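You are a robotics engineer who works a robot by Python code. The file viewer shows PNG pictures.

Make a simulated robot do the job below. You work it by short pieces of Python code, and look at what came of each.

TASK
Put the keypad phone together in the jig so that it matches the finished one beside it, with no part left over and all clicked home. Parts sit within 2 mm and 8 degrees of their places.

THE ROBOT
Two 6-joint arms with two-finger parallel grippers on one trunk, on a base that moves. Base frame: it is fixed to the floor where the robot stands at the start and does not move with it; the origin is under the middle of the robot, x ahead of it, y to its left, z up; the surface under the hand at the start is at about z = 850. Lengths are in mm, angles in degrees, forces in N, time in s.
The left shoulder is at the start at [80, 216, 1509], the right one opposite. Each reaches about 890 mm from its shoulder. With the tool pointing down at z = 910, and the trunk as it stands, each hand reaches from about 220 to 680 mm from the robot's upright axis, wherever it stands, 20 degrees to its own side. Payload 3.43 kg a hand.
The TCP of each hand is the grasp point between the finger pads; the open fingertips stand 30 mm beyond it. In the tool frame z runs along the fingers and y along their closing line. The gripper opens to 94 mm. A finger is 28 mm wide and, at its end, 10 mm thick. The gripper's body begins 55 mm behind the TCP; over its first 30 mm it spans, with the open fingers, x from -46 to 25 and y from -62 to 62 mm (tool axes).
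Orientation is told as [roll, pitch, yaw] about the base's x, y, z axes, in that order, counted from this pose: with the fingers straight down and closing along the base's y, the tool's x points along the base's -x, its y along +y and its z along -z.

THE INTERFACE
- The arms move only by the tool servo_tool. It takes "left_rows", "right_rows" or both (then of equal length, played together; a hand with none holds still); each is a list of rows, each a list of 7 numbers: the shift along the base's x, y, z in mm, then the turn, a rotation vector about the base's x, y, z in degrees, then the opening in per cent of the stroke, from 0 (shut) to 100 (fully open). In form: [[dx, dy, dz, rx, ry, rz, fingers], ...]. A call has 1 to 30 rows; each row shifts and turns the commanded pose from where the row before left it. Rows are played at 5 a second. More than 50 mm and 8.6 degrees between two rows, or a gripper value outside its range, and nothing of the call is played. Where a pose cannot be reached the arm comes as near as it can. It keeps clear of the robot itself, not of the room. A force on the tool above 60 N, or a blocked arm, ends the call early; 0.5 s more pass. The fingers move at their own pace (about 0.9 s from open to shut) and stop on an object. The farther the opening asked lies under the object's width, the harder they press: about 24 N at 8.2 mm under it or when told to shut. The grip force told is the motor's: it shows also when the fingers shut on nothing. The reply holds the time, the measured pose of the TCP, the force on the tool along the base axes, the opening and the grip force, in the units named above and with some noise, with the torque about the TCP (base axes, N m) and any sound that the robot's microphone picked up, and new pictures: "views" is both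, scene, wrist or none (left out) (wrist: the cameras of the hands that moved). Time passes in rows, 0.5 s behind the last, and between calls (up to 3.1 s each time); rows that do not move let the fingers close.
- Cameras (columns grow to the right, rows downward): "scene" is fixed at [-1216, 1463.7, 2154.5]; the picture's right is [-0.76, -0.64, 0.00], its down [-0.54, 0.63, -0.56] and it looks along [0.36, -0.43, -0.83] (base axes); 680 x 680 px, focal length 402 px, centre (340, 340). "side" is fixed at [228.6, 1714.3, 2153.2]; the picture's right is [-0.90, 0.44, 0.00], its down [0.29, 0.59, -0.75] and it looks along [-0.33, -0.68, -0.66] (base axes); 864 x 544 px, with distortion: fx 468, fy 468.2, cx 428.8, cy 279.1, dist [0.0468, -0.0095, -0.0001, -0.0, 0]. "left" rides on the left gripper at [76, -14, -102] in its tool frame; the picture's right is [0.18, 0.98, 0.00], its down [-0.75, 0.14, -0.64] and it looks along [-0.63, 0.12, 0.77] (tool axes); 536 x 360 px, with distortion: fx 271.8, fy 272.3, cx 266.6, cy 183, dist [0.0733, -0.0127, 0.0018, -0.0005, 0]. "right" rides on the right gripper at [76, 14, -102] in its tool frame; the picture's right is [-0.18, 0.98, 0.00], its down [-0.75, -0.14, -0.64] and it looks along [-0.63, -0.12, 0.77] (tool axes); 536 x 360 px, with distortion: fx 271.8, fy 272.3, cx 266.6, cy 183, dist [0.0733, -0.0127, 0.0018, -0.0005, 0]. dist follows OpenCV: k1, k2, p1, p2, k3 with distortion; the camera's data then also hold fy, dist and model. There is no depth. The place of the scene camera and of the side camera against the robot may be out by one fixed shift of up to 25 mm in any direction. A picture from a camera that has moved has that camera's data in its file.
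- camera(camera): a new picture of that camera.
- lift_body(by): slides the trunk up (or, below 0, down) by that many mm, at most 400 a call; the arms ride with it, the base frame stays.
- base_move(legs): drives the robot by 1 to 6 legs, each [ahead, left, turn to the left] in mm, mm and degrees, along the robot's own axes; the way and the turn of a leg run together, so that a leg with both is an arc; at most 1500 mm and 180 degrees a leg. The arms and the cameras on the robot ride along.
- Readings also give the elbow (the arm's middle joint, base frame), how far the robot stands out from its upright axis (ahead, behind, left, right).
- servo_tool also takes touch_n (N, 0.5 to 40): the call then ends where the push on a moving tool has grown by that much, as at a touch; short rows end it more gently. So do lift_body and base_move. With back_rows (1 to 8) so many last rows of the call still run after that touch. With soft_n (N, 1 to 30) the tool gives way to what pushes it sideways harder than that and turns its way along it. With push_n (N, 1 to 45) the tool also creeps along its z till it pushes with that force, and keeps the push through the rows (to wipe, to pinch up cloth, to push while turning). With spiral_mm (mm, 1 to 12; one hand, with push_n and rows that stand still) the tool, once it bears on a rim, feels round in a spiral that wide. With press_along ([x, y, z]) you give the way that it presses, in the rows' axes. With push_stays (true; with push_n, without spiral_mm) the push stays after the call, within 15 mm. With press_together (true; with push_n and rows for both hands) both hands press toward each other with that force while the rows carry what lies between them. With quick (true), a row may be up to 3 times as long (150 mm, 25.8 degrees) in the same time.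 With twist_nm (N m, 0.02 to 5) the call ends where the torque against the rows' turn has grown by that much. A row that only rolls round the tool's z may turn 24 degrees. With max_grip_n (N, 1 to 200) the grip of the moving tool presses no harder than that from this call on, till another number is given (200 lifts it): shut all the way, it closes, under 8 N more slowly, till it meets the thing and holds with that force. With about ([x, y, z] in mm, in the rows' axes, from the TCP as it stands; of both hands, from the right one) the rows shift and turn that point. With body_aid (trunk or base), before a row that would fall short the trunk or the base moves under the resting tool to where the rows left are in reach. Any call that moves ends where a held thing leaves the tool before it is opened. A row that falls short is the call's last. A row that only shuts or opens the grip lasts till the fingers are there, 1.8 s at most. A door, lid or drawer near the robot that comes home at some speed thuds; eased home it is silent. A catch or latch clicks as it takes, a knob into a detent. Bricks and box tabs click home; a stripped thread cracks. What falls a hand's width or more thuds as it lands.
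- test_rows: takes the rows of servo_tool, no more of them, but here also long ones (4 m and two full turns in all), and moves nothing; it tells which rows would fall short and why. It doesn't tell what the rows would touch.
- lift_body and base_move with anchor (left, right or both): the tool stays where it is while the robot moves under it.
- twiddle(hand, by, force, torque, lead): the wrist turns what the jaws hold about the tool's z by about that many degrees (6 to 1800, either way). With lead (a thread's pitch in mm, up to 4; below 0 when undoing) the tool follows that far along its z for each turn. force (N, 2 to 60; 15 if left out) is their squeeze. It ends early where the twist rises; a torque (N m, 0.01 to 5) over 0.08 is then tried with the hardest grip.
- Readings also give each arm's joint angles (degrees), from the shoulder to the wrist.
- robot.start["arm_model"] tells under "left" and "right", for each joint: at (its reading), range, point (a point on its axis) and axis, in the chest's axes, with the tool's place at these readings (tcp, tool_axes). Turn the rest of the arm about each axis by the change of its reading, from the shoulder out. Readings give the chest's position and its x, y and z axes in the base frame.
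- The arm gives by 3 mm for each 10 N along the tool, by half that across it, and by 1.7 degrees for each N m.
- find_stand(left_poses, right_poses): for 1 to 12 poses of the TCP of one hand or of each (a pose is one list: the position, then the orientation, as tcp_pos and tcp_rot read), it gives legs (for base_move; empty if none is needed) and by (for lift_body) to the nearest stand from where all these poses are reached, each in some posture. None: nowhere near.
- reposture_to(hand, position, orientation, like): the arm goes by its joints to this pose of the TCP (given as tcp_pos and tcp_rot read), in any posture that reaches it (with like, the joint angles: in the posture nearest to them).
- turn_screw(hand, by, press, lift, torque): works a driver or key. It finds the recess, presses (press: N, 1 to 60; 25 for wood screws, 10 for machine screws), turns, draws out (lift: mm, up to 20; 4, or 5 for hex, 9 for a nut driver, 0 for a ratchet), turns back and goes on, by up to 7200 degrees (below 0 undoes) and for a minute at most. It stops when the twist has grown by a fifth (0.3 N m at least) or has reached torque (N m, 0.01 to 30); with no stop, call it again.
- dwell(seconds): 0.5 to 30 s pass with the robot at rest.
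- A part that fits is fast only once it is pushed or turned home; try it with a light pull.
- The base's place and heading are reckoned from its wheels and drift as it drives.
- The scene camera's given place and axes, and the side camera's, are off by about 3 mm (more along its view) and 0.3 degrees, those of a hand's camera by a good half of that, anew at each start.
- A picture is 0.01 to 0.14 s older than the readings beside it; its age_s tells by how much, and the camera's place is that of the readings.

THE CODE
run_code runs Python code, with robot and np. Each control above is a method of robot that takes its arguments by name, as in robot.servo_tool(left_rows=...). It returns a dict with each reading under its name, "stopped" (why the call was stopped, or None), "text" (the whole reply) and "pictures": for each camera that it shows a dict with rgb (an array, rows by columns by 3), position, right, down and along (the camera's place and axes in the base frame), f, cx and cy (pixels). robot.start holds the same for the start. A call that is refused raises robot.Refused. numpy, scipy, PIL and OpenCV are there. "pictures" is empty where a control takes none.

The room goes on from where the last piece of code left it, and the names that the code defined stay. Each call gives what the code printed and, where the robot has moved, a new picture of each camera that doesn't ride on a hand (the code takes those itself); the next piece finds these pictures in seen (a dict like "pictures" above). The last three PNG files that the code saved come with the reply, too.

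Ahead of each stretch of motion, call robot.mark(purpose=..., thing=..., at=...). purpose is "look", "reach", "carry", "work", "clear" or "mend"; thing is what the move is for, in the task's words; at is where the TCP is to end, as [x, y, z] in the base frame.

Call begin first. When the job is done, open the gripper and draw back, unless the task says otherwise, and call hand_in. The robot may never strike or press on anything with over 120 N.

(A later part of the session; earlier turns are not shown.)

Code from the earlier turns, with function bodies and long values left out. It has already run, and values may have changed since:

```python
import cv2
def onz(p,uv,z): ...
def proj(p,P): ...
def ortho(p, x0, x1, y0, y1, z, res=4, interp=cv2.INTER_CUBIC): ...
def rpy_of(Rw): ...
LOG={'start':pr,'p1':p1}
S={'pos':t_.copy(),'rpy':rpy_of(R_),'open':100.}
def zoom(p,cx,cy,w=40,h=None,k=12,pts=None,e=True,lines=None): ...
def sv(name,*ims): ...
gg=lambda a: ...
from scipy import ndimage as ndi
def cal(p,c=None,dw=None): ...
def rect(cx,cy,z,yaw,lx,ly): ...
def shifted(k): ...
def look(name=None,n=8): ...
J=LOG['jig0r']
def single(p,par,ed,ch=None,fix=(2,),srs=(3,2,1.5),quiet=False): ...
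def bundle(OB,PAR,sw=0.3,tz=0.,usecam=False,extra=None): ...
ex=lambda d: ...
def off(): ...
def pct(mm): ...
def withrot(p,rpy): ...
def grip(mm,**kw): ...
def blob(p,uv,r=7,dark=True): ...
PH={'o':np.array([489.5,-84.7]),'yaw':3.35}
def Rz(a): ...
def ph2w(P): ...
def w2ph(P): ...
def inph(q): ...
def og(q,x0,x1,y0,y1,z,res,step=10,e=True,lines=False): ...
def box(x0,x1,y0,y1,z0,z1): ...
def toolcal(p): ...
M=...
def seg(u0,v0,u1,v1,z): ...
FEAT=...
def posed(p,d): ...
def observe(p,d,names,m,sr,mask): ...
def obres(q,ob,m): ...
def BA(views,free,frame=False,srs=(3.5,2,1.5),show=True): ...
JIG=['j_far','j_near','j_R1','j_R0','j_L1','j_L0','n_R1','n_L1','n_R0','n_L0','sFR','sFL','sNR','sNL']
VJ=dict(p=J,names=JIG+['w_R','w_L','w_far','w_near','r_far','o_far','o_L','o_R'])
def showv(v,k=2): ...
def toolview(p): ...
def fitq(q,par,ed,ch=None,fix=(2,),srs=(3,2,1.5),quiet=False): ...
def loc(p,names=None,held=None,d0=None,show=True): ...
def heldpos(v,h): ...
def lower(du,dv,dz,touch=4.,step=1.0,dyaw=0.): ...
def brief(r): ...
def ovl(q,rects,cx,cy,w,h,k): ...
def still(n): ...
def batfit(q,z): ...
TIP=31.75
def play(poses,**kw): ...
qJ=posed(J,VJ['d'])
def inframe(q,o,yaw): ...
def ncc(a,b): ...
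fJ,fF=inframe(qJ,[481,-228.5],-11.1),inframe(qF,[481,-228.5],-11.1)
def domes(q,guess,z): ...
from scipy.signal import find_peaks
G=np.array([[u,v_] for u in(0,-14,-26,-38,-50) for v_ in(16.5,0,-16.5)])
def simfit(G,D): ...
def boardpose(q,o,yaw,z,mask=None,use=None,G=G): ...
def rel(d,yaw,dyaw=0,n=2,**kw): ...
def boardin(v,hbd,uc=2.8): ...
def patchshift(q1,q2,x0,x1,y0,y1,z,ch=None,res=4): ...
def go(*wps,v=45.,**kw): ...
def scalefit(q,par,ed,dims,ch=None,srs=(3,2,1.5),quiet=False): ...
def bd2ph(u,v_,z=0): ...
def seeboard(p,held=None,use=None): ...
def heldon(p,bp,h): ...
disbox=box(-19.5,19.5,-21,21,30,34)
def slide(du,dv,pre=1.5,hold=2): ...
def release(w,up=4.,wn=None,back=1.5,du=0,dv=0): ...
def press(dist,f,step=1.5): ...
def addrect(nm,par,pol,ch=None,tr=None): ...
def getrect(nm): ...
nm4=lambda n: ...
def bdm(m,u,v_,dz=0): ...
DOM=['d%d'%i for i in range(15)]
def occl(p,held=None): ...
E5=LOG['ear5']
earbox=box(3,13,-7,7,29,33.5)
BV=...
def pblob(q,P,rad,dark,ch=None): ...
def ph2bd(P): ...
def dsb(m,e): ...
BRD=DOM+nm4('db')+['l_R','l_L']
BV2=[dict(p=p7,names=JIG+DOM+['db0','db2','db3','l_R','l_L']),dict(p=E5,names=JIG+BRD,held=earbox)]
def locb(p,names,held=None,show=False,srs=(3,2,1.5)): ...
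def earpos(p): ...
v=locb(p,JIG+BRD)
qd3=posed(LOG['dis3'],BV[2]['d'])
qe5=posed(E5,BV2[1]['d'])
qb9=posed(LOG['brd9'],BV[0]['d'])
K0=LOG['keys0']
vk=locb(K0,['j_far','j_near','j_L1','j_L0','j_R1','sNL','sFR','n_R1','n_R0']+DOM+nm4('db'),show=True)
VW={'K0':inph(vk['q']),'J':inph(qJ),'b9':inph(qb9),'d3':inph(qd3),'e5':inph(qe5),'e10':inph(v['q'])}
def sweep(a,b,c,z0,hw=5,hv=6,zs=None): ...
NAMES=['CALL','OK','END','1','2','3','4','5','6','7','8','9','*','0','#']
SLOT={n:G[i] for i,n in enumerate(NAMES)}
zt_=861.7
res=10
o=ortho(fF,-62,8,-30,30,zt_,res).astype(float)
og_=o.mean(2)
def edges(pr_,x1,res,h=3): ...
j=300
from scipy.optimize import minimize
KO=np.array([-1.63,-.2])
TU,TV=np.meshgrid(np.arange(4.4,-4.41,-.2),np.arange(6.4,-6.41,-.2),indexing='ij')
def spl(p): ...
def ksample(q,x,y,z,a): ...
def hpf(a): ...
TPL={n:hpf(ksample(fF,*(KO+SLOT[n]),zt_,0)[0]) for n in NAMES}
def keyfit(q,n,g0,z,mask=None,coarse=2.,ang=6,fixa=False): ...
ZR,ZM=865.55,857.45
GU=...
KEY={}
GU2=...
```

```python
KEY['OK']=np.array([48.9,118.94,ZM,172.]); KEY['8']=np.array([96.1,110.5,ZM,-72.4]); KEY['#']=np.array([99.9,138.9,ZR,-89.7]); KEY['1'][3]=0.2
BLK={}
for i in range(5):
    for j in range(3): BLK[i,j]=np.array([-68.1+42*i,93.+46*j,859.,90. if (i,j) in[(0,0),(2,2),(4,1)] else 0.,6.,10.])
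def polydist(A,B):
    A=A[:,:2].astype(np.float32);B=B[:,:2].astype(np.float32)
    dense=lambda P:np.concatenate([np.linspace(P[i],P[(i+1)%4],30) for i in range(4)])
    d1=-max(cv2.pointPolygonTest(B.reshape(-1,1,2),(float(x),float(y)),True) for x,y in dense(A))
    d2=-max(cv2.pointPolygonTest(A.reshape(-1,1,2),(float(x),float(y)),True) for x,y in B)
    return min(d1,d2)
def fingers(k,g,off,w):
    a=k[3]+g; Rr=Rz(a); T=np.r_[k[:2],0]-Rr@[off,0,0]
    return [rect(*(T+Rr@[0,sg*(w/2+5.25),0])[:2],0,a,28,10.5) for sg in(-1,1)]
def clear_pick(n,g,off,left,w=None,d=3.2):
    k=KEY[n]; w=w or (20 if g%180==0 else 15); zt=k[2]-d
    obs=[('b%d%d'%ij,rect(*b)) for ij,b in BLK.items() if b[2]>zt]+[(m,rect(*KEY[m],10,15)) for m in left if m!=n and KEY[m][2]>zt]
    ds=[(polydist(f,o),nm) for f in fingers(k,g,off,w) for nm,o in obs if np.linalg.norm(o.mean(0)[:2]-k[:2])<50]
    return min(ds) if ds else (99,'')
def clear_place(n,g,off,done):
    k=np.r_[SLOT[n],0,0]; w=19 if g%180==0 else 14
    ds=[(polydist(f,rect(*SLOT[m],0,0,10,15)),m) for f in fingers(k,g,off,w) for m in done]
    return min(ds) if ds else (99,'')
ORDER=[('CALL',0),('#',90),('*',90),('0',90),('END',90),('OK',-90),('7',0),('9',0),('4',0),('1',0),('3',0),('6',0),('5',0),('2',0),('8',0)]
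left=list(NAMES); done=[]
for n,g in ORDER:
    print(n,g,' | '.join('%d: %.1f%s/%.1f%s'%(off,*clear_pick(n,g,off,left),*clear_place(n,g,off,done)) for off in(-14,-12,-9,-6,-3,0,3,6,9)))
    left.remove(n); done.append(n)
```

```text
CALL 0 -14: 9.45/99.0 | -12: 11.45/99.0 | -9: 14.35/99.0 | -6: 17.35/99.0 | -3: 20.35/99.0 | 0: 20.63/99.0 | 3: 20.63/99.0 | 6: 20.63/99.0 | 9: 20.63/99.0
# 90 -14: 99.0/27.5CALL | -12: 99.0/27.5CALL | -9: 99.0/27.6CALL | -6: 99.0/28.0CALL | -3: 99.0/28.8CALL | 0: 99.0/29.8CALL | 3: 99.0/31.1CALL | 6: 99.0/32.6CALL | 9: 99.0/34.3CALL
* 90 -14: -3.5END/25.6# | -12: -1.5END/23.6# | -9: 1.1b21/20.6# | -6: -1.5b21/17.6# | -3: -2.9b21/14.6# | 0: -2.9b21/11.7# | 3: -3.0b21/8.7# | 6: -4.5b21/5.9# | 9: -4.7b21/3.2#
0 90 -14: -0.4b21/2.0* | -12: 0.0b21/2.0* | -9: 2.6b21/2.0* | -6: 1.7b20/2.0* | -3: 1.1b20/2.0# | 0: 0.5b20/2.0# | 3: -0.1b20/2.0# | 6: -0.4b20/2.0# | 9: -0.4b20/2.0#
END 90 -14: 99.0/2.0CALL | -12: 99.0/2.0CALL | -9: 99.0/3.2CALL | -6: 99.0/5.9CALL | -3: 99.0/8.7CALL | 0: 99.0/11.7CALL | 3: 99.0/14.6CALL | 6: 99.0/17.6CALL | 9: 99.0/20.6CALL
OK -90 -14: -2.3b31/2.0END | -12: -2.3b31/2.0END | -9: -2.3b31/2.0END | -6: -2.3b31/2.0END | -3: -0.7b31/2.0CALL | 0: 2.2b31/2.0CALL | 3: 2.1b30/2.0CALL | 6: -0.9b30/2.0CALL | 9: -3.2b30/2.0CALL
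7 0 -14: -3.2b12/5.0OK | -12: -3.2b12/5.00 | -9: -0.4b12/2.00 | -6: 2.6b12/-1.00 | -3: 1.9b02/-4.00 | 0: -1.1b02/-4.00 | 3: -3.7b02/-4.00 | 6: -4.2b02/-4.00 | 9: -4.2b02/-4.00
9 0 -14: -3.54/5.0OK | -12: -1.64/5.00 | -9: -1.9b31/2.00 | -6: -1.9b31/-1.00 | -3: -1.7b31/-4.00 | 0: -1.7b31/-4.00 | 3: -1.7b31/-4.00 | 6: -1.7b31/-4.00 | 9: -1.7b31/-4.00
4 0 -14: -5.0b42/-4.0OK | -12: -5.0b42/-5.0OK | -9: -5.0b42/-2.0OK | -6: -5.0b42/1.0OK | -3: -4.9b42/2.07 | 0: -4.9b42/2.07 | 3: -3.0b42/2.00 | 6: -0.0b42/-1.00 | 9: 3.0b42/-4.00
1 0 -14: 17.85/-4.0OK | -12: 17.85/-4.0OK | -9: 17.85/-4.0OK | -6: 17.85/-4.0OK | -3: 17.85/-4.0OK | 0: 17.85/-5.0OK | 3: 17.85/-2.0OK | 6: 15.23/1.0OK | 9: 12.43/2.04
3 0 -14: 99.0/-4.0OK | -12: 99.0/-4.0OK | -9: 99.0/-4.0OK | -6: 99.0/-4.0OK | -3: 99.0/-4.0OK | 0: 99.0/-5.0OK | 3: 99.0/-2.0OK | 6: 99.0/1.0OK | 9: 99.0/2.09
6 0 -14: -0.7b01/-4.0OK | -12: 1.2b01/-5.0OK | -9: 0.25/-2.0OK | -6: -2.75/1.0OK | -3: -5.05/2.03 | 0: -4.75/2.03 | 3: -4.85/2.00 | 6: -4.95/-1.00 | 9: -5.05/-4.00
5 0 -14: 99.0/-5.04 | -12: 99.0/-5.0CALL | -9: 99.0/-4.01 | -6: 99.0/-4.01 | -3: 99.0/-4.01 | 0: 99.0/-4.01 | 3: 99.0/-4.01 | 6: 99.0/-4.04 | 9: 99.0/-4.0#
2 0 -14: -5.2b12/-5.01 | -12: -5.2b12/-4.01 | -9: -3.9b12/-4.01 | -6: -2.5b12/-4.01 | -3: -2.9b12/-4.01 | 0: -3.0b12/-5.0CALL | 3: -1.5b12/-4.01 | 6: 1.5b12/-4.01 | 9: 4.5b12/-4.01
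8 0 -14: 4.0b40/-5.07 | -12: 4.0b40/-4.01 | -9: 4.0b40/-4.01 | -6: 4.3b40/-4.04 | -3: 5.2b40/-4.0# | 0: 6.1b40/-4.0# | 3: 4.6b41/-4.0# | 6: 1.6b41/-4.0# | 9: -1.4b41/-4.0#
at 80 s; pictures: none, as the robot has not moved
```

```python
M.update(ku0=-92.,ku1=124.,kv0=69.3,kv1=210.8,kz=851.,gu=-68.1,gv=93.,gz=859.)
FEAT['k_R']=(lambda m:seg(m['ku0']+3,m['kv0'],m['ku1']-3,m['kv0'],m['kz']),1,[1,0,0]); FEAT['k_L']=(lambda m:seg(m['ku1']-3,m['kv1'],m['ku0']+3,m['kv1'],m['kz']),1,[1,0,0])
FEAT['k_far']=(lambda m:seg(m['ku1'],m['kv0']+3,m['ku1'],m['kv1']-3,m['kz']),1,[1,0,0]); FEAT['k_near']=(lambda m:seg(m['ku0'],m['kv1']-3,m['ku0'],m['kv0']+3,m['kz']),1,[1,0,0])
def bedge(m,ij,e):
    C=rect(m['gu']+42*ij[0],m['gv']+46*ij[1],m['gz'],BLK[ij][3],6,10); A,B=C[e],C[(e+1)%4]; return np.array([A+(B-A)*.2,A+(B-A)*.8])
for ij in BLK:
    for e_ in range(4):
        for pol in(1,-1): FEAT['B%d%d%d%s'%(*ij,e_,'+' if pol>0 else '-')]=(lambda m,ij=ij,e=e_:bedge(m,ij,e),pol,None)
ONBLK={'3':(0,0),'CALL':(0,1),'1':(1,0),'5':(1,1),'END':(2,2),'#':(4,1)}
LEFT=list(NAMES); DONE=[]
def keymask(p,left):
    q=inph(cal(p)); m=np.zeros((360,536),np.uint8)
    for n in left:
        k=KEY[n]; C=np.vstack([rect(k[0],k[1],k[2],k[3],12,17),rect(k[0],k[1],k[2]-5,k[3],12,17)])
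        if ((C-q['position'])@q['along']).min()>30:
            uv=proj(q,C)
            if np.abs(uv-[268,180]).max()<500: cv2.fillConvexPoly(m,cv2.convexHull(np.round(uv).astype(np.int32)),1)
    return m>0
def matnames(p,left):
    q=inph(cal(p)); cp=q['position']; out=['k_R','k_L','k_far','k_near']; km=keymask(p,left)
    for ij in BLK:
        if any(ONBLK.get(n)==ij for n in left): continue
        for e in range(4):
            A,B=bedge(M,ij,e); uv=proj(q,[A,B])
            if (A-cp)@q['along']<30 or uv.min()<4 or uv[:,0].max()>531 or uv[:,1].max()>260: continue
            if km[np.round(uv[:,1]).astype(int),np.round(uv[:,0]).astype(int)].any(): continue
            nrm=np.cross(B-A,[0,0,1]); nrm/=np.linalg.norm(nrm); s_=(cp-A)@nrm
            if s_>35: out.append('B%d%d%d+'%(*ij,e))
            elif s_<0: out.append('B%d%d%d-'%(*ij,e))
    return out
KV=[dict(p=K0,names=matnames(K0,LEFT)+['j_near','j_L1','j_L0','j_R1','sNL','sFR'],d=vk['d'].copy()),dict(p=J,names=matnames(J,LEFT)+JIG,d=VJ['d'].copy()),dict(p=LOG['brd9'],names=matnames(LOG['brd9'],LEFT)+JIG,d=BV[0]['d'].copy()),
    dict(p=LOG['dis3'],names=matnames(LOG['dis3'],LEFT)+JIG,held=disbox,d=BV[2]['d'].copy()),dict(p=E5,names=matnames(E5,LEFT)+JIG,held=earbox,d=BV2[1]['d'].copy())]
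BA(KV,['ku0','ku1','kv0','kv1','kz','gu','gv','gz'],srs=(3,2,1.5))
def fingers(k,g,off,w):
    a=k[3]+g; Rr=Rz(a); T=np.r_[k[:2],0]-Rr@[off,0,0]
    return [rect(*(T+Rr@[0,sg*(w/2+5.25),0])[:2],0,a,28,10.5) for sg in(-1,1)]
ORDER=[('CALL',0),('END',90),('9',90),('*',90),('6',0),('4',0),('#',0),('0',90),('OK',-90),('7',0),('1',0),('3',0),('2',0),('8',0),('5',0)]
HARD=['2','8','5']; PLAN={}
left=list(NAMES); done=[]
for n,g in ORDER:
    best=None
    for dy in(0,-4,4,-8,8):
        for off in np.arange(-11,11.1,1.):
            w=(19.5 if g==0 else 14.5)+abs(dy)*(.15 if g==0 else .22)
            a=clear_pick(n,g+dy,off,left,w); b=(99,'') if n in HARD else clear_place(n,g,off,done)
            lim=9.5 if g==0 else 8
            sc_=min(a[0],4)+min(b[0],2)*1.-.03*abs(off)-.1*abs(dy)-.35*max(0,abs(off)-lim)
            if best is None or sc_>best[0]: best=(sc_,dy,off,w,a,b)
        if best[4][0]>=4: break
    PLAN[n]=dict(g=g,dy=best[1],off=best[2],w=best[3]); print(n,g,PLAN[n],best[4:],)
    left.remove(n); done.append(n)
```

```text
{'ku0': (-91.8, 0.18), 'ku1': (123.55, 0.29), 'kv0': (68.39, 0.08), 'kv1': (209.92, 0.22), 'kz': (850.59, 0.21), 'gu': (-67.96, 0.16), 'gv': (93.09, 0.13), 'gz': (858.62, 0.22)} [490.84 -84.45] 3.35
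 d [-0.45 -0.83 -0.35  0.05 -0.09  0.02] sd [0.15 0.17 0.18] [('k_R', 0.08), ('k_L', 0.01), ('k_near', 0.12), ('B021-', 0.03), ('B022-', 0.1), ('B121-', -0.12), ('B122-', 0.31), ('B123+', -0.02), ('B210-', 0.25), ('B211-', 0.04), ('B213+', 0.08), ('B310-', 0.21), ('B311-', -0.11), ('B313+', 0.11), ('j_near', 0.04), ('j_L1', 0.25), ('j_L0', 0.22), ('j_R1', 0.07), ('sNL', [0.05, -0.23]), ('sFR', [0.06, 0.02])]
 d [-0.05  0.21  0.44  0.06 -0.12 -0.09] sd [0.11 0.12 0.14] [('k_R', -0.1), ('B210+', 0.03), ('B310+', 0.04), ('B311-', -0.03), ('B420+', 0.05), ('j_far', 0.0), ('j_near', -0.03), ('j_R1', 0.06), ('j_R0', 0.19), ('j_L1', 0.04), ('j_L0', 0.13), ('n_R1', 0.24), ('n_L1', 0.3), ('n_R0', 0.04), ('n_L0', -0.24), ('sFR', [0.02, -0.01]), ('sFL', [0.07, 0.01]), ('sNR', [-0.05, -0.14])]
 d [-1.02 -1.07 -0.05  0.11 -0.04 -0.01] sd [0.15 0.1  0.17] [('k_R', 0.03), ('k_far', -0.02), ('B200+', 0.03), ('B210+', -0.05), ('B300+', 0.19), ('B301-', -0.02), ('B302-', -0.12), ('B303+', 0.06), ('B310+', 0.1), ('B311-', 0.07), ('j_R0', 0.01), ('j_L1', -0.01), ('j_L0', 0.11), ('n_L1', 0.05), ('n_R0', 0.35), ('n_L0', -0.23)]
 d [-0.07 -0.83 -1.7   0.05 -0.07 -0.04] sd [0.11 0.1  0.15] [('k_R', -0.02), ('k_far', 0.01), ('k_near', -139.93), ('B200+', -0.04), ('B300+', 0.19), ('B301-', -0.03), ('B302-', 0.01), ('B303+', -0.2), ('B310+', 0.04), ('B400+', 0.09), ('B401-', -0.13), ('B402-', -0.18), ('B403+', 0.01), ('j_far', 0.0), ('j_R0', 0.06), ('j_L1', 0.11), ('j_L0', 0.16), ('n_L1', -0.07), ('n_R0', 0.18), ('n_L0', -0.34)]
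 d [-0.24  0.52 -0.46  0.03 -0.01  0.08] sd [0.1  0.1  0.15] [('k_R', -0.0), ('k_L', -135.63), ('k_far', 0.0), ('k_near', -200.79), ('B300+', -0.03), ('B301-', -0.01), ('B302-', 0.09), ('B303+', -0.1), ('B310+', -0.08), ('B400+', 0.13), ('B401-', -0.18), ('B402-', 0.04), ('B403+', -0.0), ('j_far', -0.12), ('j_R1', 0.09), ('j_L1', 0.1), ('n_R1', 0.02), ('n_L1', -0.01), ('sFL', [0.07, 0.01])]
CALL 0 {'g': 0, 'dy': 0, 'off': np.float64(0.0), 'w': 19.5} ((20.843573701765028, '3'), (99, ''))
END 90 {'g': 90, 'dy': 0, 'off': np.float64(0.0), 'w': 14.5} ((99, ''), (11.672617529928752, 'CALL'))
9 90 {'g': 90, 'dy': 0, 'off': np.float64(-8.0), 'w': 14.5} ((4.3944387417500455, 'b32'), (15.5, 'END'))
* 90 {'g': 90, 'dy': -8, 'off': np.float64(-10.0), 'w': 16.26} ((3.2683927702301605, 'b21'), (21.5, '9'))
6 0 {'g': 0, 'dy': 0, 'off': np.float64(-11.0), 'w': 19.5} ((2.089599609375, 'b01'), (2.0, 'END'))
4 0 {'g': 0, 'dy': 0, 'off': np.float64(10.0), 'w': 19.5} ((3.9642956140098815, 'b32'), (2.0, '*'))
# 0 {'g': 0, 'dy': 0, 'off': np.float64(0.0), 'w': 19.5} ((99, ''), (2.0, '9'))
0 90 {'g': 90, 'dy': -4, 'off': np.float64(-8.0), 'w': 15.38} ((3.740918132375323, 'b20'), (1.5, '4'))
OK -90 {'g': -90, 'dy': 4, 'off': np.float64(2.0), 'w': 15.38} ((3.6256561279296875, 'b31'), (2.0, 'CALL'))
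7 0 {'g': 0, 'dy': 8, 'off': np.float64(-7.0), 'w': 20.7} ((3.2768314642256993, '2'), (0.0, '0'))
1 0 {'g': 0, 'dy': 0, 'off': np.float64(7.0), 'w': 19.5} ((14.19384330029631, '3'), (2.0, '4'))
3 0 {'g': 0, 'dy': 0, 'off': np.float64(7.0), 'w': 19.5} ((99, ''), (2.0, '6'))
2 0 {'g': 0, 'dy': 0, 'off': np.float64(9.0), 'w': 19.5} ((4.295363061340269, '5'), (99, ''))
8 0 {'g': 0, 'dy': 0, 'off': np.float64(0.0), 'w': 19.5} ((5.860435485839844, 'b40'), (99, ''))
5 0 {'g': 0, 'dy': 0, 'off': np.float64(0.0), 'w': 19.5} ((99, ''), (99, ''))
at 80 s; pictures: none, as the robot has not moved
```

```python
_proj=proj
def proj(p,P):
    P=np.asarray(P,float).reshape(-1,3); uv=_proj(p,P); D=P-np.asarray(p['position']); z=D@np.asarray(p['along'])
    bad=(z<=1)|(np.linalg.norm(D,axis=1)>z*1.95)
    uv[bad]=-3000.
    return uv
ZR,ZM=865.5,857.5
for n in KEY: KEY[n][2]=ZR if n in ONBLK else ZM
PLAN['7'].update(off=-8.3,dy=7); PLAN['6'].update(off=-10.7); PLAN['4'].update(off=9.3)
ERR=[]
def bias(): return np.sum(ERR[-4:],0)/(len(ERR[-4:])+.8) if ERR else np.zeros(3)
def tcp_for(k,ang,off,z): return ph2w(np.r_[k[:2],z]-Rz(ang)@[off,0,0])
def mk(purpose,thing,at): robot.mark(purpose=purpose,thing=thing,at=[float(round(a,1)) for a in at])
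def locm(p,n=None,show=False):
    v=dict(p=p,names=matnames(p,LEFT)+JIG); BA([v],[],show=show,srs=(3,2,1.5)); v['q']=posed(p,v['d']); e=v['q']['T']-p['cmd']
    print(' mat fix: n',len(v['ob']),'d',np.round(v['d'],2),'true-cmd',np.round(e,2)); ERR.append(e); return v
def keyrel(v,n,refit=True):
    """key in the hand's frame (ahead, left, z, yaw)"""
    q=v['q']; k=KEY[n]
    if refit:
        k2,s_=keyfit(inph(q),n,k[[0,1,3]],k[2],occl(v['p']),coarse=1.5,ang=4); print(' key',n,np.round(k2-k,2),'match',s_)
        if s_>.75: k=KEY[n]=k2
    yaw=rpy_of(q['TR'])[2]; d=(ph2w(k[:3])-q['T'])@Rz(yaw)
    return np.r_[d,(k[3]+PH['yaw']-yaw+PLAN[n]['g']+180)%360-180]
def wrapyaw(a):
    while a>205: a-=360
    while a<-120: a+=360
    return a
ZT=909.
def hover_key(n,pre=None):
    pl_=PLAN[n]; k=KEY[n]; a=wrapyaw(k[3]+pl_['g']+pl_['dy']); zh=max(k[2],859)+TIP+4
    T=tcp_for(k,a,pl_['off'],zh)-bias(); yw=a+PH['yaw']; o=pct(pl_['w']); c=S['pos']; y0=S['rpy'][2]
    mk('reach','key '+n,tcp_for(k,a,pl_['off'],k[2]+TIP-2.6))
    dirv=np.r_[(T-c)[:2],0]; L_=np.linalg.norm(dirv); dirv/=L_; wp=[]
    if c[2]<ZT-2: wp+=[(np.r_[c[:2],ZT-2]+dirv*1.5,[0,0,y0],S['open']),(np.r_[c[:2],ZT+2]+dirv*14,[0,0,y0+(yw-y0)*.06],o)]
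    wp+=[(np.r_[T[:2],ZT]-dirv*10,[0,0,yw-(yw-y0)*.04],o),(np.r_[T[:2],max(zh+2,ZT-5)],[0,0,yw],o),(T,[0,0,yw],o)]
    go(*wp)
    p=look('h_'+n); v=locm(p); h=keyrel(v,n); print(' key in hand frame',np.round(h,2),'wanted off',pl_['off']); S['v']=v; return p
def down_key(n,d=2.7):
    pl_=PLAN[n]; k=KEY[n]; a=wrapyaw(k[3]+pl_['g']+pl_['dy'])
    T=tcp_for(k,a,pl_['off'],k[2]+TIP-d)-bias(); c=S['pos']; rp=[0,0,a+PH['yaw']]; o=S['open']; dz=c[2]-T[2]
    fr=[.15,.45,.75,.93,1.] if dz>7.5 else [.2,.6,.9,1.]
    r=play([(np.r_[T[:2],c[2]-dz*f_],rp,o) for f_ in fr],touch_n=3.)
    p=look('g_'+n); v=locm(p); h=keyrel(v,n); print(' key in hand frame',np.round(h,2),'depth',round(TIP+h[2],2)); S['v']=v; S['h']=h; return p
p=hover_key('CALL'); sv('a.png',showv(S['v']))
```

```text
t 81.5 | pos [414.2, 50.4, 899.6] F [0.6, 0.6, -0.3] T [0.02, -0.01, 0.03] w 20.0 gf 0.2 q6 -104.0 trunk 80.0
cam-read [-0.78  1.07  0.89] read-cmd [-0.43 -0.02 -1.65] rpy cam [-0.24  0.05  3.38] read [-0.1  0.1  3.4]
 mat fix: n 15 d [-0.69  0.25  0.45  0.06 -0.06 -0.05] true-cmd [-1.12  0.23 -1.2 ]
 key CALL [ 0.07  0.11  0.   -0.82] match 0.92
 key in hand frame [  1.17  -0.18 -34.55  -0.7 ] wanted off 0.0
at 81 s; pictures: scene, side, a.png
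```

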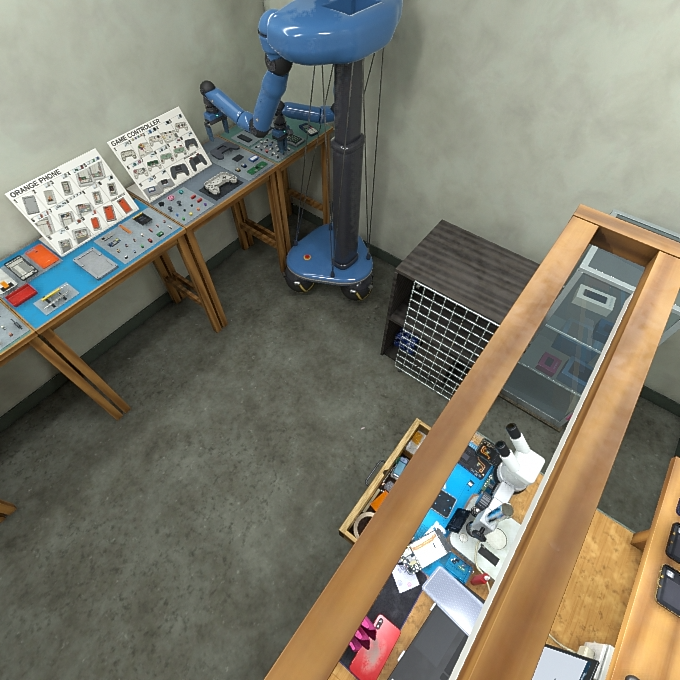

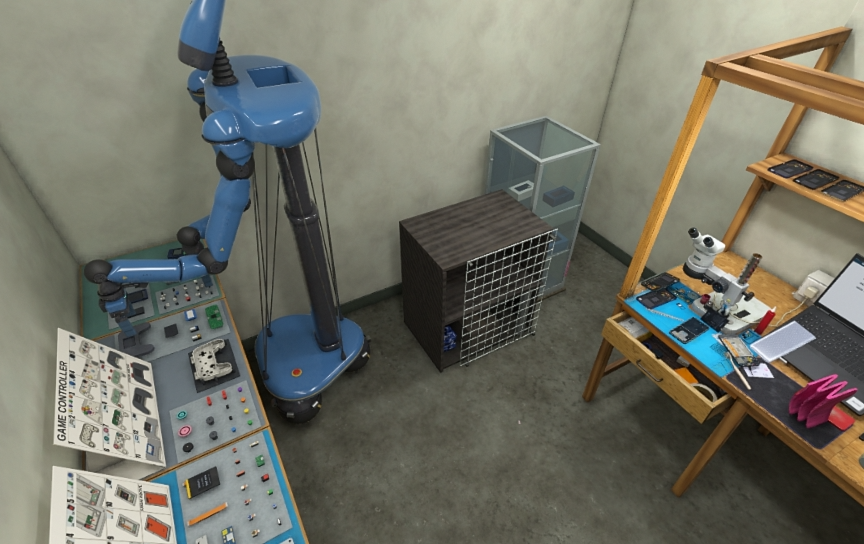

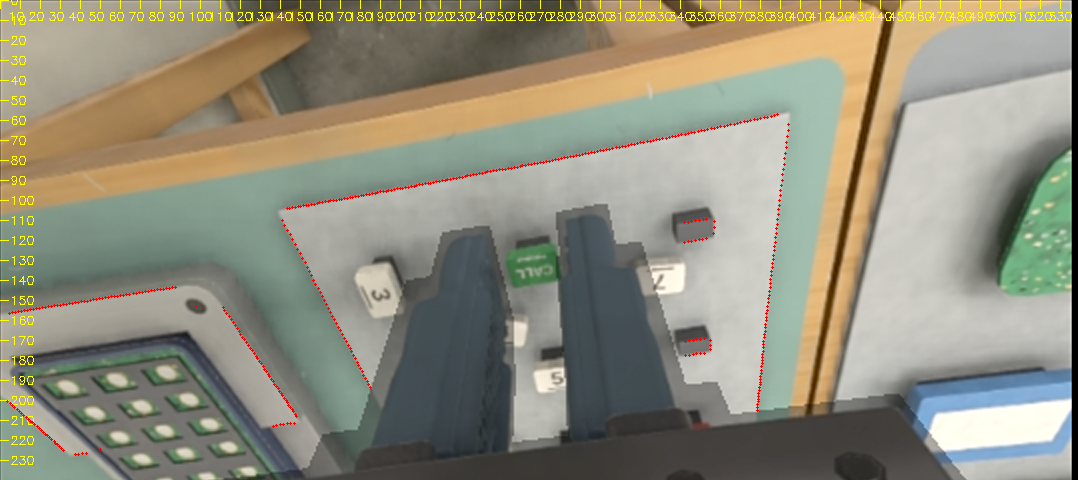

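```python
def grip_key(n):
    pl_=PLAN[n]; wk=15 if pl_['g']%180==0 else 10
    grip(wk-7.5); w=S['r']['right_gripper_width']
    LEFT.remove(n); p=look('i_'+n)
    v=dict(p=p,names=matnames(p,LEFT+[n])+JIG); BA([v],[],show=False,srs=(3,2,1.5)); q=posed(p,v['d']); ERR.append(q['T']-p['cmd'])
    z=KEY[n][2]-q['T'][2]; h=S['h']
    hk,s_=keyfit(toolview(p),n,[h[0],0,-pl_['g']],z,occl(p),coarse=1.5,ang=3)
    print(' width',w,'held',np.round(hk,2),'match',s_,'depth',round(TIP+z,2)); S['hk']=hk
    assert wk-2<w<wk+.6 and s_>.7
    return p
def keybox(hk,g): 
    a,b=(5.3,7.8) if g%180==0 else (7.8,5.3); return box(-hk[0]-a,-hk[0]+a,-b,b,-hk[2],-hk[2]+7)
p=down_key('CALL'); h=S['h']; assert abs(h[1])<2 and 1.5<TIP+h[2]<3.6
p=grip_key('CALL'); sv('b.png',zoom(p,267,130,70,60,12))
```

```text
t 82.6 | pos [415.1, 50.1, 895.1] F [0.2, -0.1, -0.1] T [0.01, 0.01, 0.03] w 20.0 gf 0.1 q6 -103.1 trunk 80.0
cam-read [0.2  0.36 0.27] read-cmd [-0.21 -0.31 -0.12] rpy cam [-0.16  0.13  2.89] read [-0.2  0.3  2.7]
 mat fix: n 15 d [ 0.03  0.37 -0.54  0.   -0.08 -0.03] true-cmd [-0.18  0.06 -0.65]
 key CALL [ 0.03 -0.05  0.    0.63] match 0.91
 key in hand frame [ -0.4    0.04 -29.06   0.4 ] depth 2.69
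t 83.6 | pos [415.5, 50.2, 894.7] F [0.1, -0.8, 1.0] T [-0.03, 0.02, 0.01] w 14.1 gf 18.0 q6 -103.0 trunk 80.0
cam-read [0.16 0.43 0.24] read-cmd [ 0.19 -0.21 -0.52] rpy cam [-0.17  0.15  2.89] read [-0.2  0.3  2.7]
 width 14.1 held [ -0.61   0.16 -28.68   0.46] match 0.91 depth 3.07
at 84 s; pictures: scene, side, b.png
```

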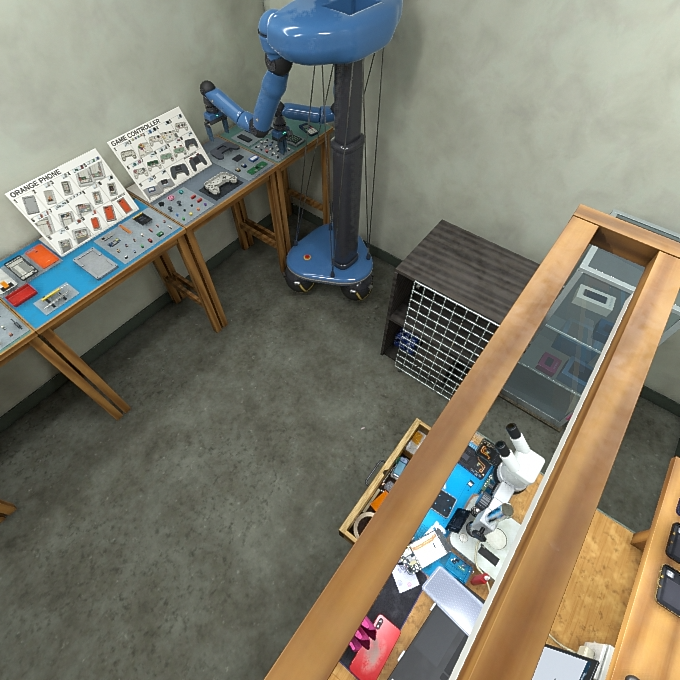

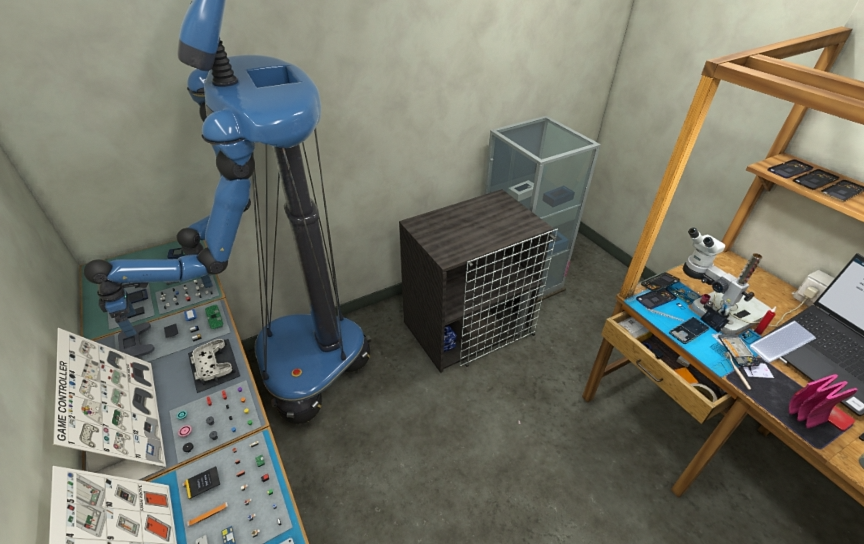

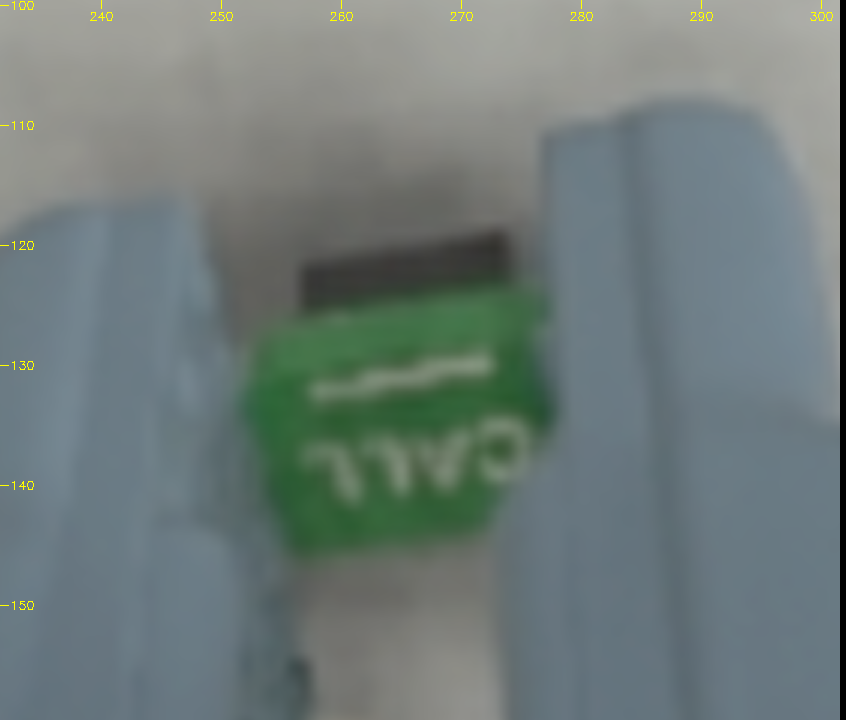

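```python
KH=6.8
def slot_w(n,z=0.): return ph2w(bdm(M,*SLOT[n],z))
_occl=occl
EXTRA={'on':False}
def occl(p,held=None):
    m=_occl(p,held)
    if DONE:
        q=inph(cal(p)); k=np.zeros((360,536),np.uint8)
        for n in DONE:
            c=bdm(M,*SLOT[n]); C=np.vstack([rect(c[0],c[1],c[2]+KH,0,11.6,16.6),rect(c[0],c[1],c[2]+1.4,0,11.6,16.6)]); uv=proj(q,C)
            if uv.min()>-1000: cv2.fillConvexPoly(k,cv2.convexHull(np.round(uv).astype(np.int32)),1)
        m=m|(k>0)
    return m
def onboard(p,n,show=False,refit=True):
    pl_=PLAN[n]; hk=S['hk']
    v=dict(p=p,names=JIG+BRD,held=keybox(hk,pl_['g'])); BA([v],['bx','by','ba'],srs=(3,2,1.5),show=show); v['q']=posed(p,v['d']); S['v']=v
    h2,s_=keyfit(toolview(p),n,hk[[0,1,3]],hk[2],_occl(p),coarse=1.,ang=0)
    e=ph2bd(heldpos(v,hk))-np.r_[SLOT[n],KH]; ey=rpy_of(v['q']['TR'])[2]-pl_['g']-PH['yaw']-M['ba']
    print(' board',np.round([M['bx'],M['by'],M['ba']],2),'n',len(v['ob']),'| slip',np.round((h2-hk)[[0,1,3]],2),s_,'| KEY OFF SEAT',np.round(e,2),'yaw',round(ey,2),'| true-cmd',np.round(v['q']['T']-p['cmd'],2))
    S['e']=e; return v['q']['T']-p['cmd']
def tcp_slot(n,dz):
    a=PH['yaw']+M['ba']+PLAN[n]['g']; return slot_w(n,KH+dz)-Rz(a)@S['hk'][:3],a
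def nbrs(n): return [m for m in DONE if abs(SLOT[m][0]-SLOT[n][0])<15 and abs(SLOT[m][1]-SLOT[n][1])<17]
def carry_key(n):
    dz=9. if nbrs(n) else 5.
    T,yw=tcp_slot(n,dz); mk('carry','key '+n,tcp_slot(n,0)[0]); T=T-bias(); c=S['pos']; y0=S['rpy'][2]; o=S['open']
    zt=max(T[2]+3,915. if DONE else 910.); dirv=np.r_[(T-c)[:2],0]; dirv/=np.linalg.norm(dirv)
    go((np.r_[c[:2],max(c[2]+10,903)],[0,0,y0],o),(np.r_[c[:2],zt]+dirv*14,[0,0,y0+(yw-y0)*.06],o),(np.r_[T[:2],zt]-dirv*10,[0,0,yw-(yw-y0)*.04],o),(np.r_[T[:2],(T[2]+zt)/2],[0,0,yw],o),(T,[0,0,yw],o),v=40)
    p=look('c_'+n); ERR.append(onboard(p,n)); return p
p=carry_key('CALL'); sv('a.png',showv(S['v']))
```

```text
t 85.3 | pos [489.8, -66.4, 908.3] F [-0.2, 0.5, 0.2] T [0.0, -0.01, 0.02] w 14.1 gf 18.8 q6 -105.4 trunk 80.0
cam-read [-0.58 -1.3  -0.08] read-cmd [1.56 1.91 1.48] rpy cam [-0.23  0.1   3.32] read [-0.2  0.1  3.3]
 board [-2.37  0.21 -0.16] n 23 | slip [-0.03  0.01  0.03] 0.78 | KEY OFF SEAT [1.79 0.01 5.66] yaw 0.09 | true-cmd [ 1.68  0.46 -0.1 ]
at 85 s; pictures: scene, side, a.png
```

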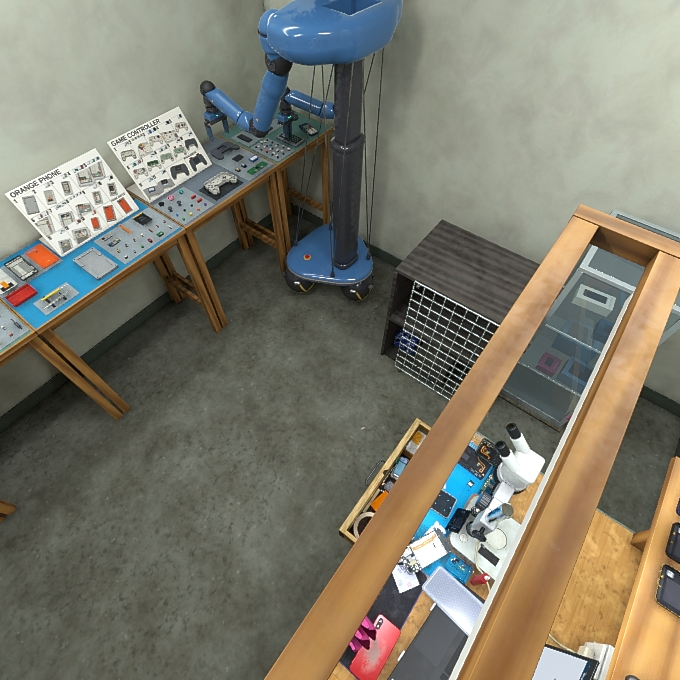

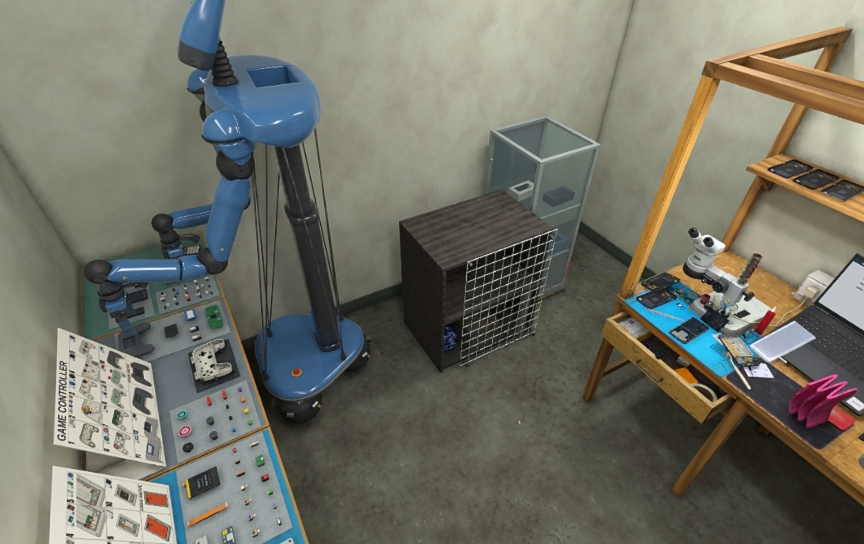

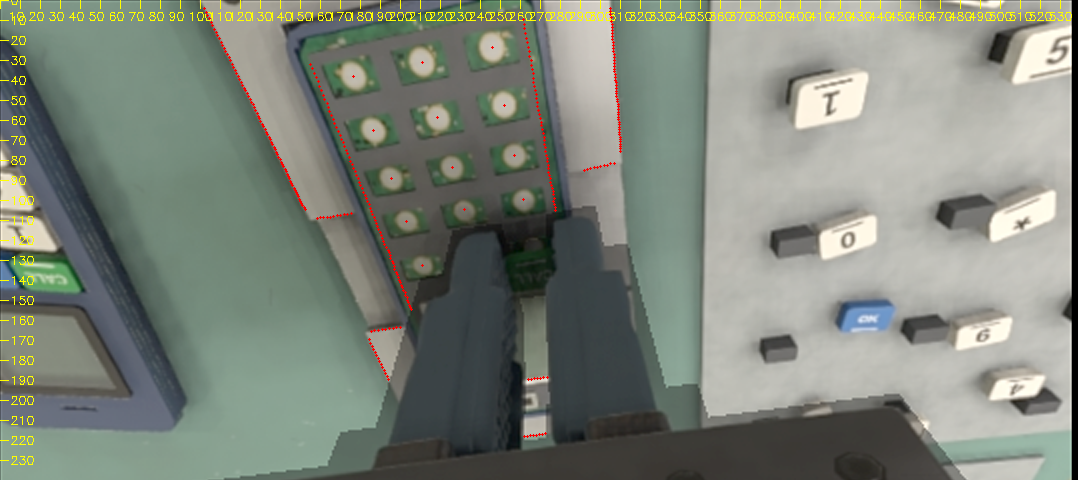

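```python
def set_key(n,gain=.65,zto=2.3):
    e=S['e']; c=S['pos']; d=Rz(PH['yaw'])@np.r_[-e[:2]*gain,0]; dz=e[2]-zto; o=S['open']; rp=S['rpy']
    fr=[.1,.4,.75,1.] if dz>4.5 else [.15,.6,1.]
    r=play([(c+d-[0,0,dz*f_],rp,o) for f_ in fr],touch_n=3.)
    p=look('s_'+n); ERR.append(onboard(p,n)); return p
def feel(n,f=12,sp=2.):
    mk('work','key '+n,tcp_slot(n,0)[0])
    r=play(still(2),push_n=f,spiral_mm=sp); S['rpy']=np.array(r['right_tcp_rot'],float); ERR.clear()
    p=look('f_'+n); onboard(p,n); S['snap']='heard' in r['text']; return p
set_key('CALL'); p=feel('CALL'); sv('b.png',zoom(p,267,120,90,70,10))
```

```text
t 86.2 | pos [487.1, -68.2, 903.6] F [0.7, 0.1, 0.4] T [-0.03, 0.0, 0.0] w 14.1 gf 17.8 q6 -104.8 trunk 80.0
cam-read [1.29 0.16 0.35] read-cmd [0.02 0.19 0.15] rpy cam [-0.29  0.01  3.35] read [-0.3  0.1  3.2]
 board [-2.34  0.2  -0.13] n 21 | slip [-0.03 -0.    0.43] 0.79 | KEY OFF SEAT [-0.27 -0.11  1.86] yaw 0.06 | true-cmd [ 0.78  0.27 -0.54]
t 87.9 | pos [487.0, -67.0, 900.3] F [-1.4, 0.0, 1.5] T [0.0, 0.07, -0.01] w 14.1 gf 18.2 q6 -104.5 trunk 80.0
   >> the right tool went since the first touch: [0.0, 0.3, 0.2] | heard: snap | stopped in row 2 (right hand): it sank and bears again, or is held from two sides; the commanded pose is now the measured one
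cam-read [ 1.72 -1.26  0.75] read-cmd [0. 0. 0.] rpy cam [-0.32  0.17  3.4 ] read [-0.4  0.2  3.1]
 board [-2.32  0.32 -0.07] n 21 | slip [ 0.13 -0.07  0.21] 0.8 | KEY OFF SEAT [-0.04  0.09 -0.61] yaw 0.05 | true-cmd [ 1.07 -0.81  0.15]
at 88 s; pictures: scene, side, b.png
```

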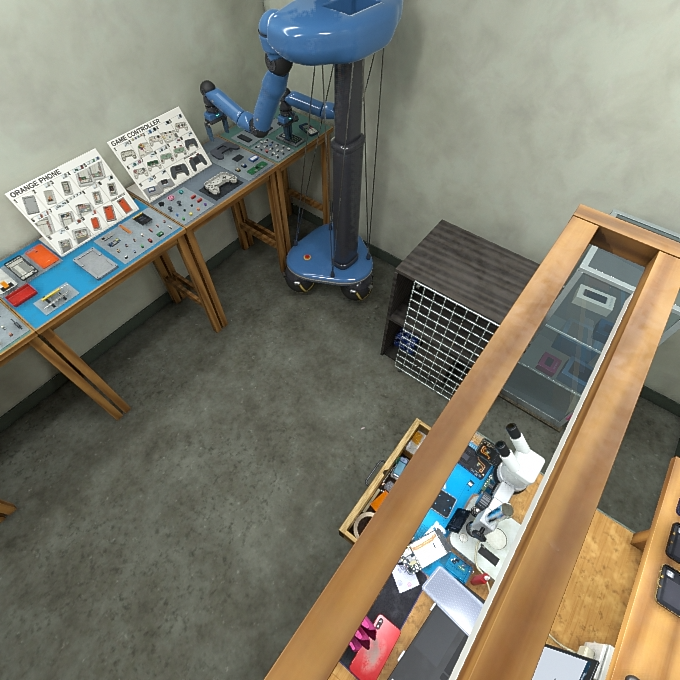

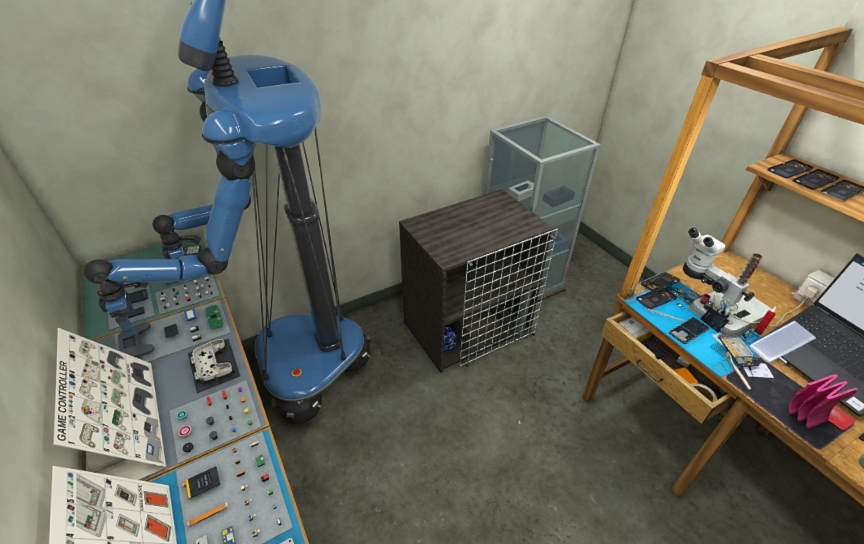

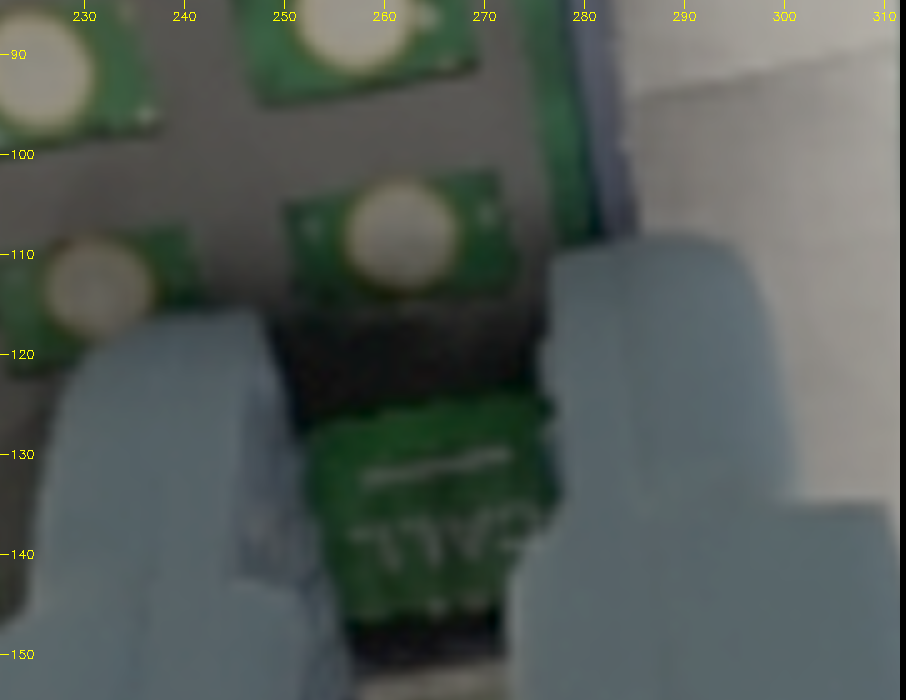

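```python
KH=6.4
def let_go(n):
    w=18.5 if PLAN[n]['g']%180==0 else 13.5
    mk('clear','key '+n,np.r_[S['pos'][:2],ZT-2]); c=S['pos']; rp=S['rpy']
    play([(c,rp,pct(w))]); DONE.append(n)
let_go('CALL')
p=hover_key('END'); sv('a.png',showv(S['v']))
p=down_key('END',2.3); h=S['h']; assert abs(h[1])<2 and 1.2<TIP+h[2]<3.1
p=grip_key('END'); sv('b.png',zoom(p,267,130,70,60,12))
```

```text
t 88.8 | pos [488.3, -67.7, 899.8] F [0.6, -0.6, 3.0] T [-0.06, -0.06, 0.05] w 18.0 gf 0.5 q6 -104.3 trunk 80.0
t 90.8 | pos [496.8, 100.8, 901.7] F [0.7, 0.6, -0.1] T [0.01, 0.02, 0.0] w 14.1 gf 0.1 q6 -100.1 trunk 80.0
   >> heard: pop
cam-read [0.77 0.1  0.15] read-cmd [ 0.74 -0.42  0.45] rpy cam [ 0.01 -0.56  3.91] read [ 0.  -0.5  3.9]
code17:17: RuntimeWarning: invalid value encountered in divide
  ts=np.linspace(t0,t1,n); P=A+ts[:,None]*(B-A); c=proj(p,P); d=proj(p,P+(B-A)*1e-3)-c; d/=np.linalg.norm(d,axis=1,keepdims=True)
 mat fix: n 19 d [ 0.15 -0.45 -0.54 -0.05 -0.04 -0.08] true-cmd [ 0.89 -0.88 -0.09]
 key END [0.07 0.36 0.   1.82] match 0.91
 key in hand frame [ -0.76   1.29 -35.66   1.54] wanted off 0.0
t 91.9 | pos [497.9, 102.0, 893.2] F [-0.3, 0.5, -0.3] T [0.0, 0.0, 0.02] w 14.1 gf 0.0 q6 -98.8 trunk 80.0
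cam-read [ 0.56 -1.32  2.41] read-cmd [ 2.29 -0.07 -1.8 ] rpy cam [ 0.08 -0.54  5.71] read [ 0.  -0.4  5.7]
 mat fix: n 19 d [-0.59 -0.56  0.74 -0.17 -0.03 -0.03] true-cmd [ 1.7  -0.63 -1.06]
 key END [-0.15 -0.11  0.   -3.01] match 0.94
 key in hand frame [ -1.34   0.16 -28.44  -3.31] depth 3.31
Traceback (most recent call last):
  File "code87", line 9, in <module>
    p=down_key('END',2.3); h=S['h']; assert abs(h[1])<2 and 1.2<TIP+h[2]<3.1
                                            ^^^^^^^^^^^^^^^^^^^^^^^^^^^^^^^^
AssertionError
at 92 s; pictures: scene, side, a.png
```

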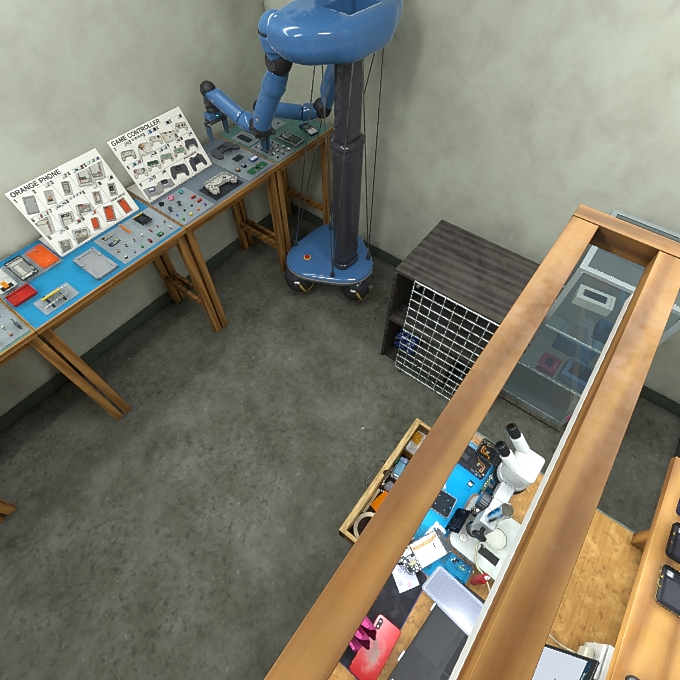

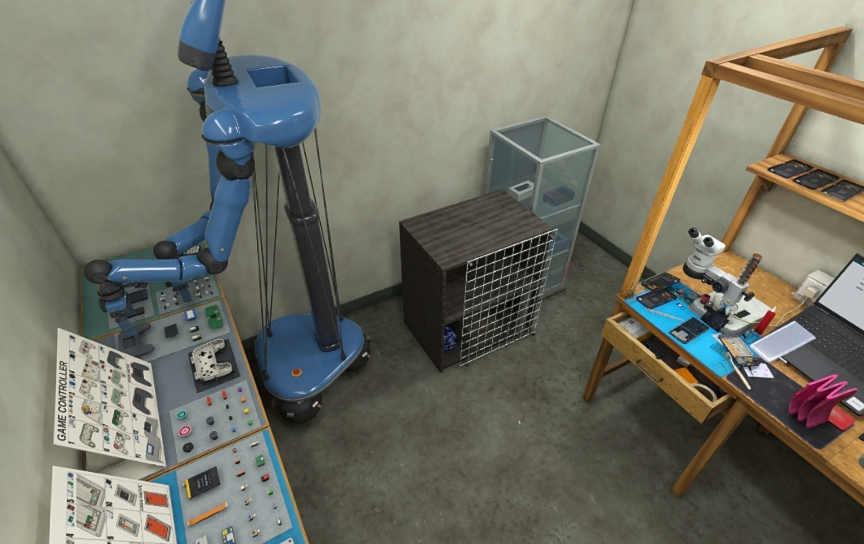

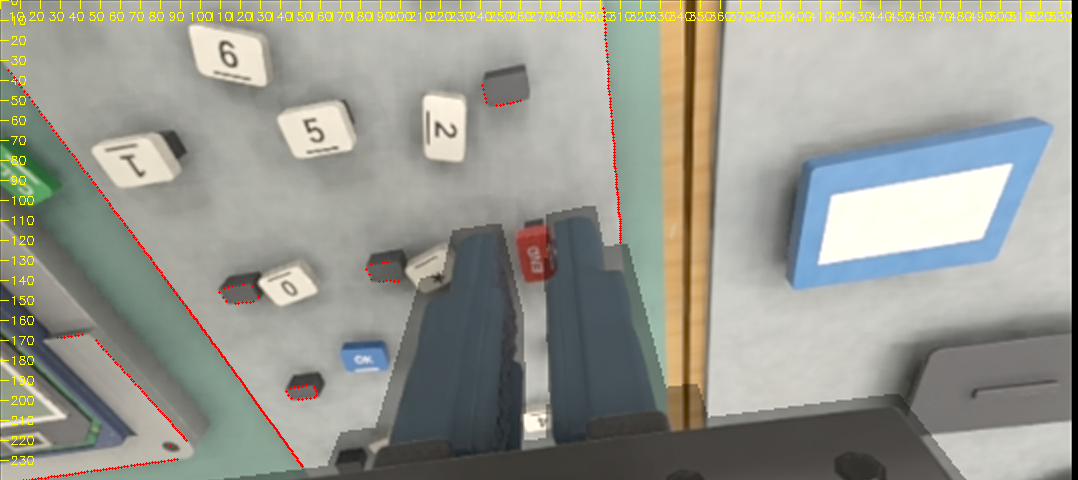

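```python
import warnings; warnings.filterwarnings('ignore')
p=LOG['g_END']; q=inph(S['v']['q'])
sv('a.png',zoom(LOG['h_END'],60,130,120,200,5),zoom(p,60,130,120,200,5))
sv('b.png',og(q,-40,80,20,130,860,7))
sd=robot.camera(camera='side')['pictures']['side']; sc2=robot.camera(camera='scene')['pictures']['scene']
sv('c.png',zoom(sd,185,280,70,60,8,e=False),zoom(sc2,285,142,60,50,8,e=False))
```

```text
at 92 s; pictures: a.png, b.png, c.png
```

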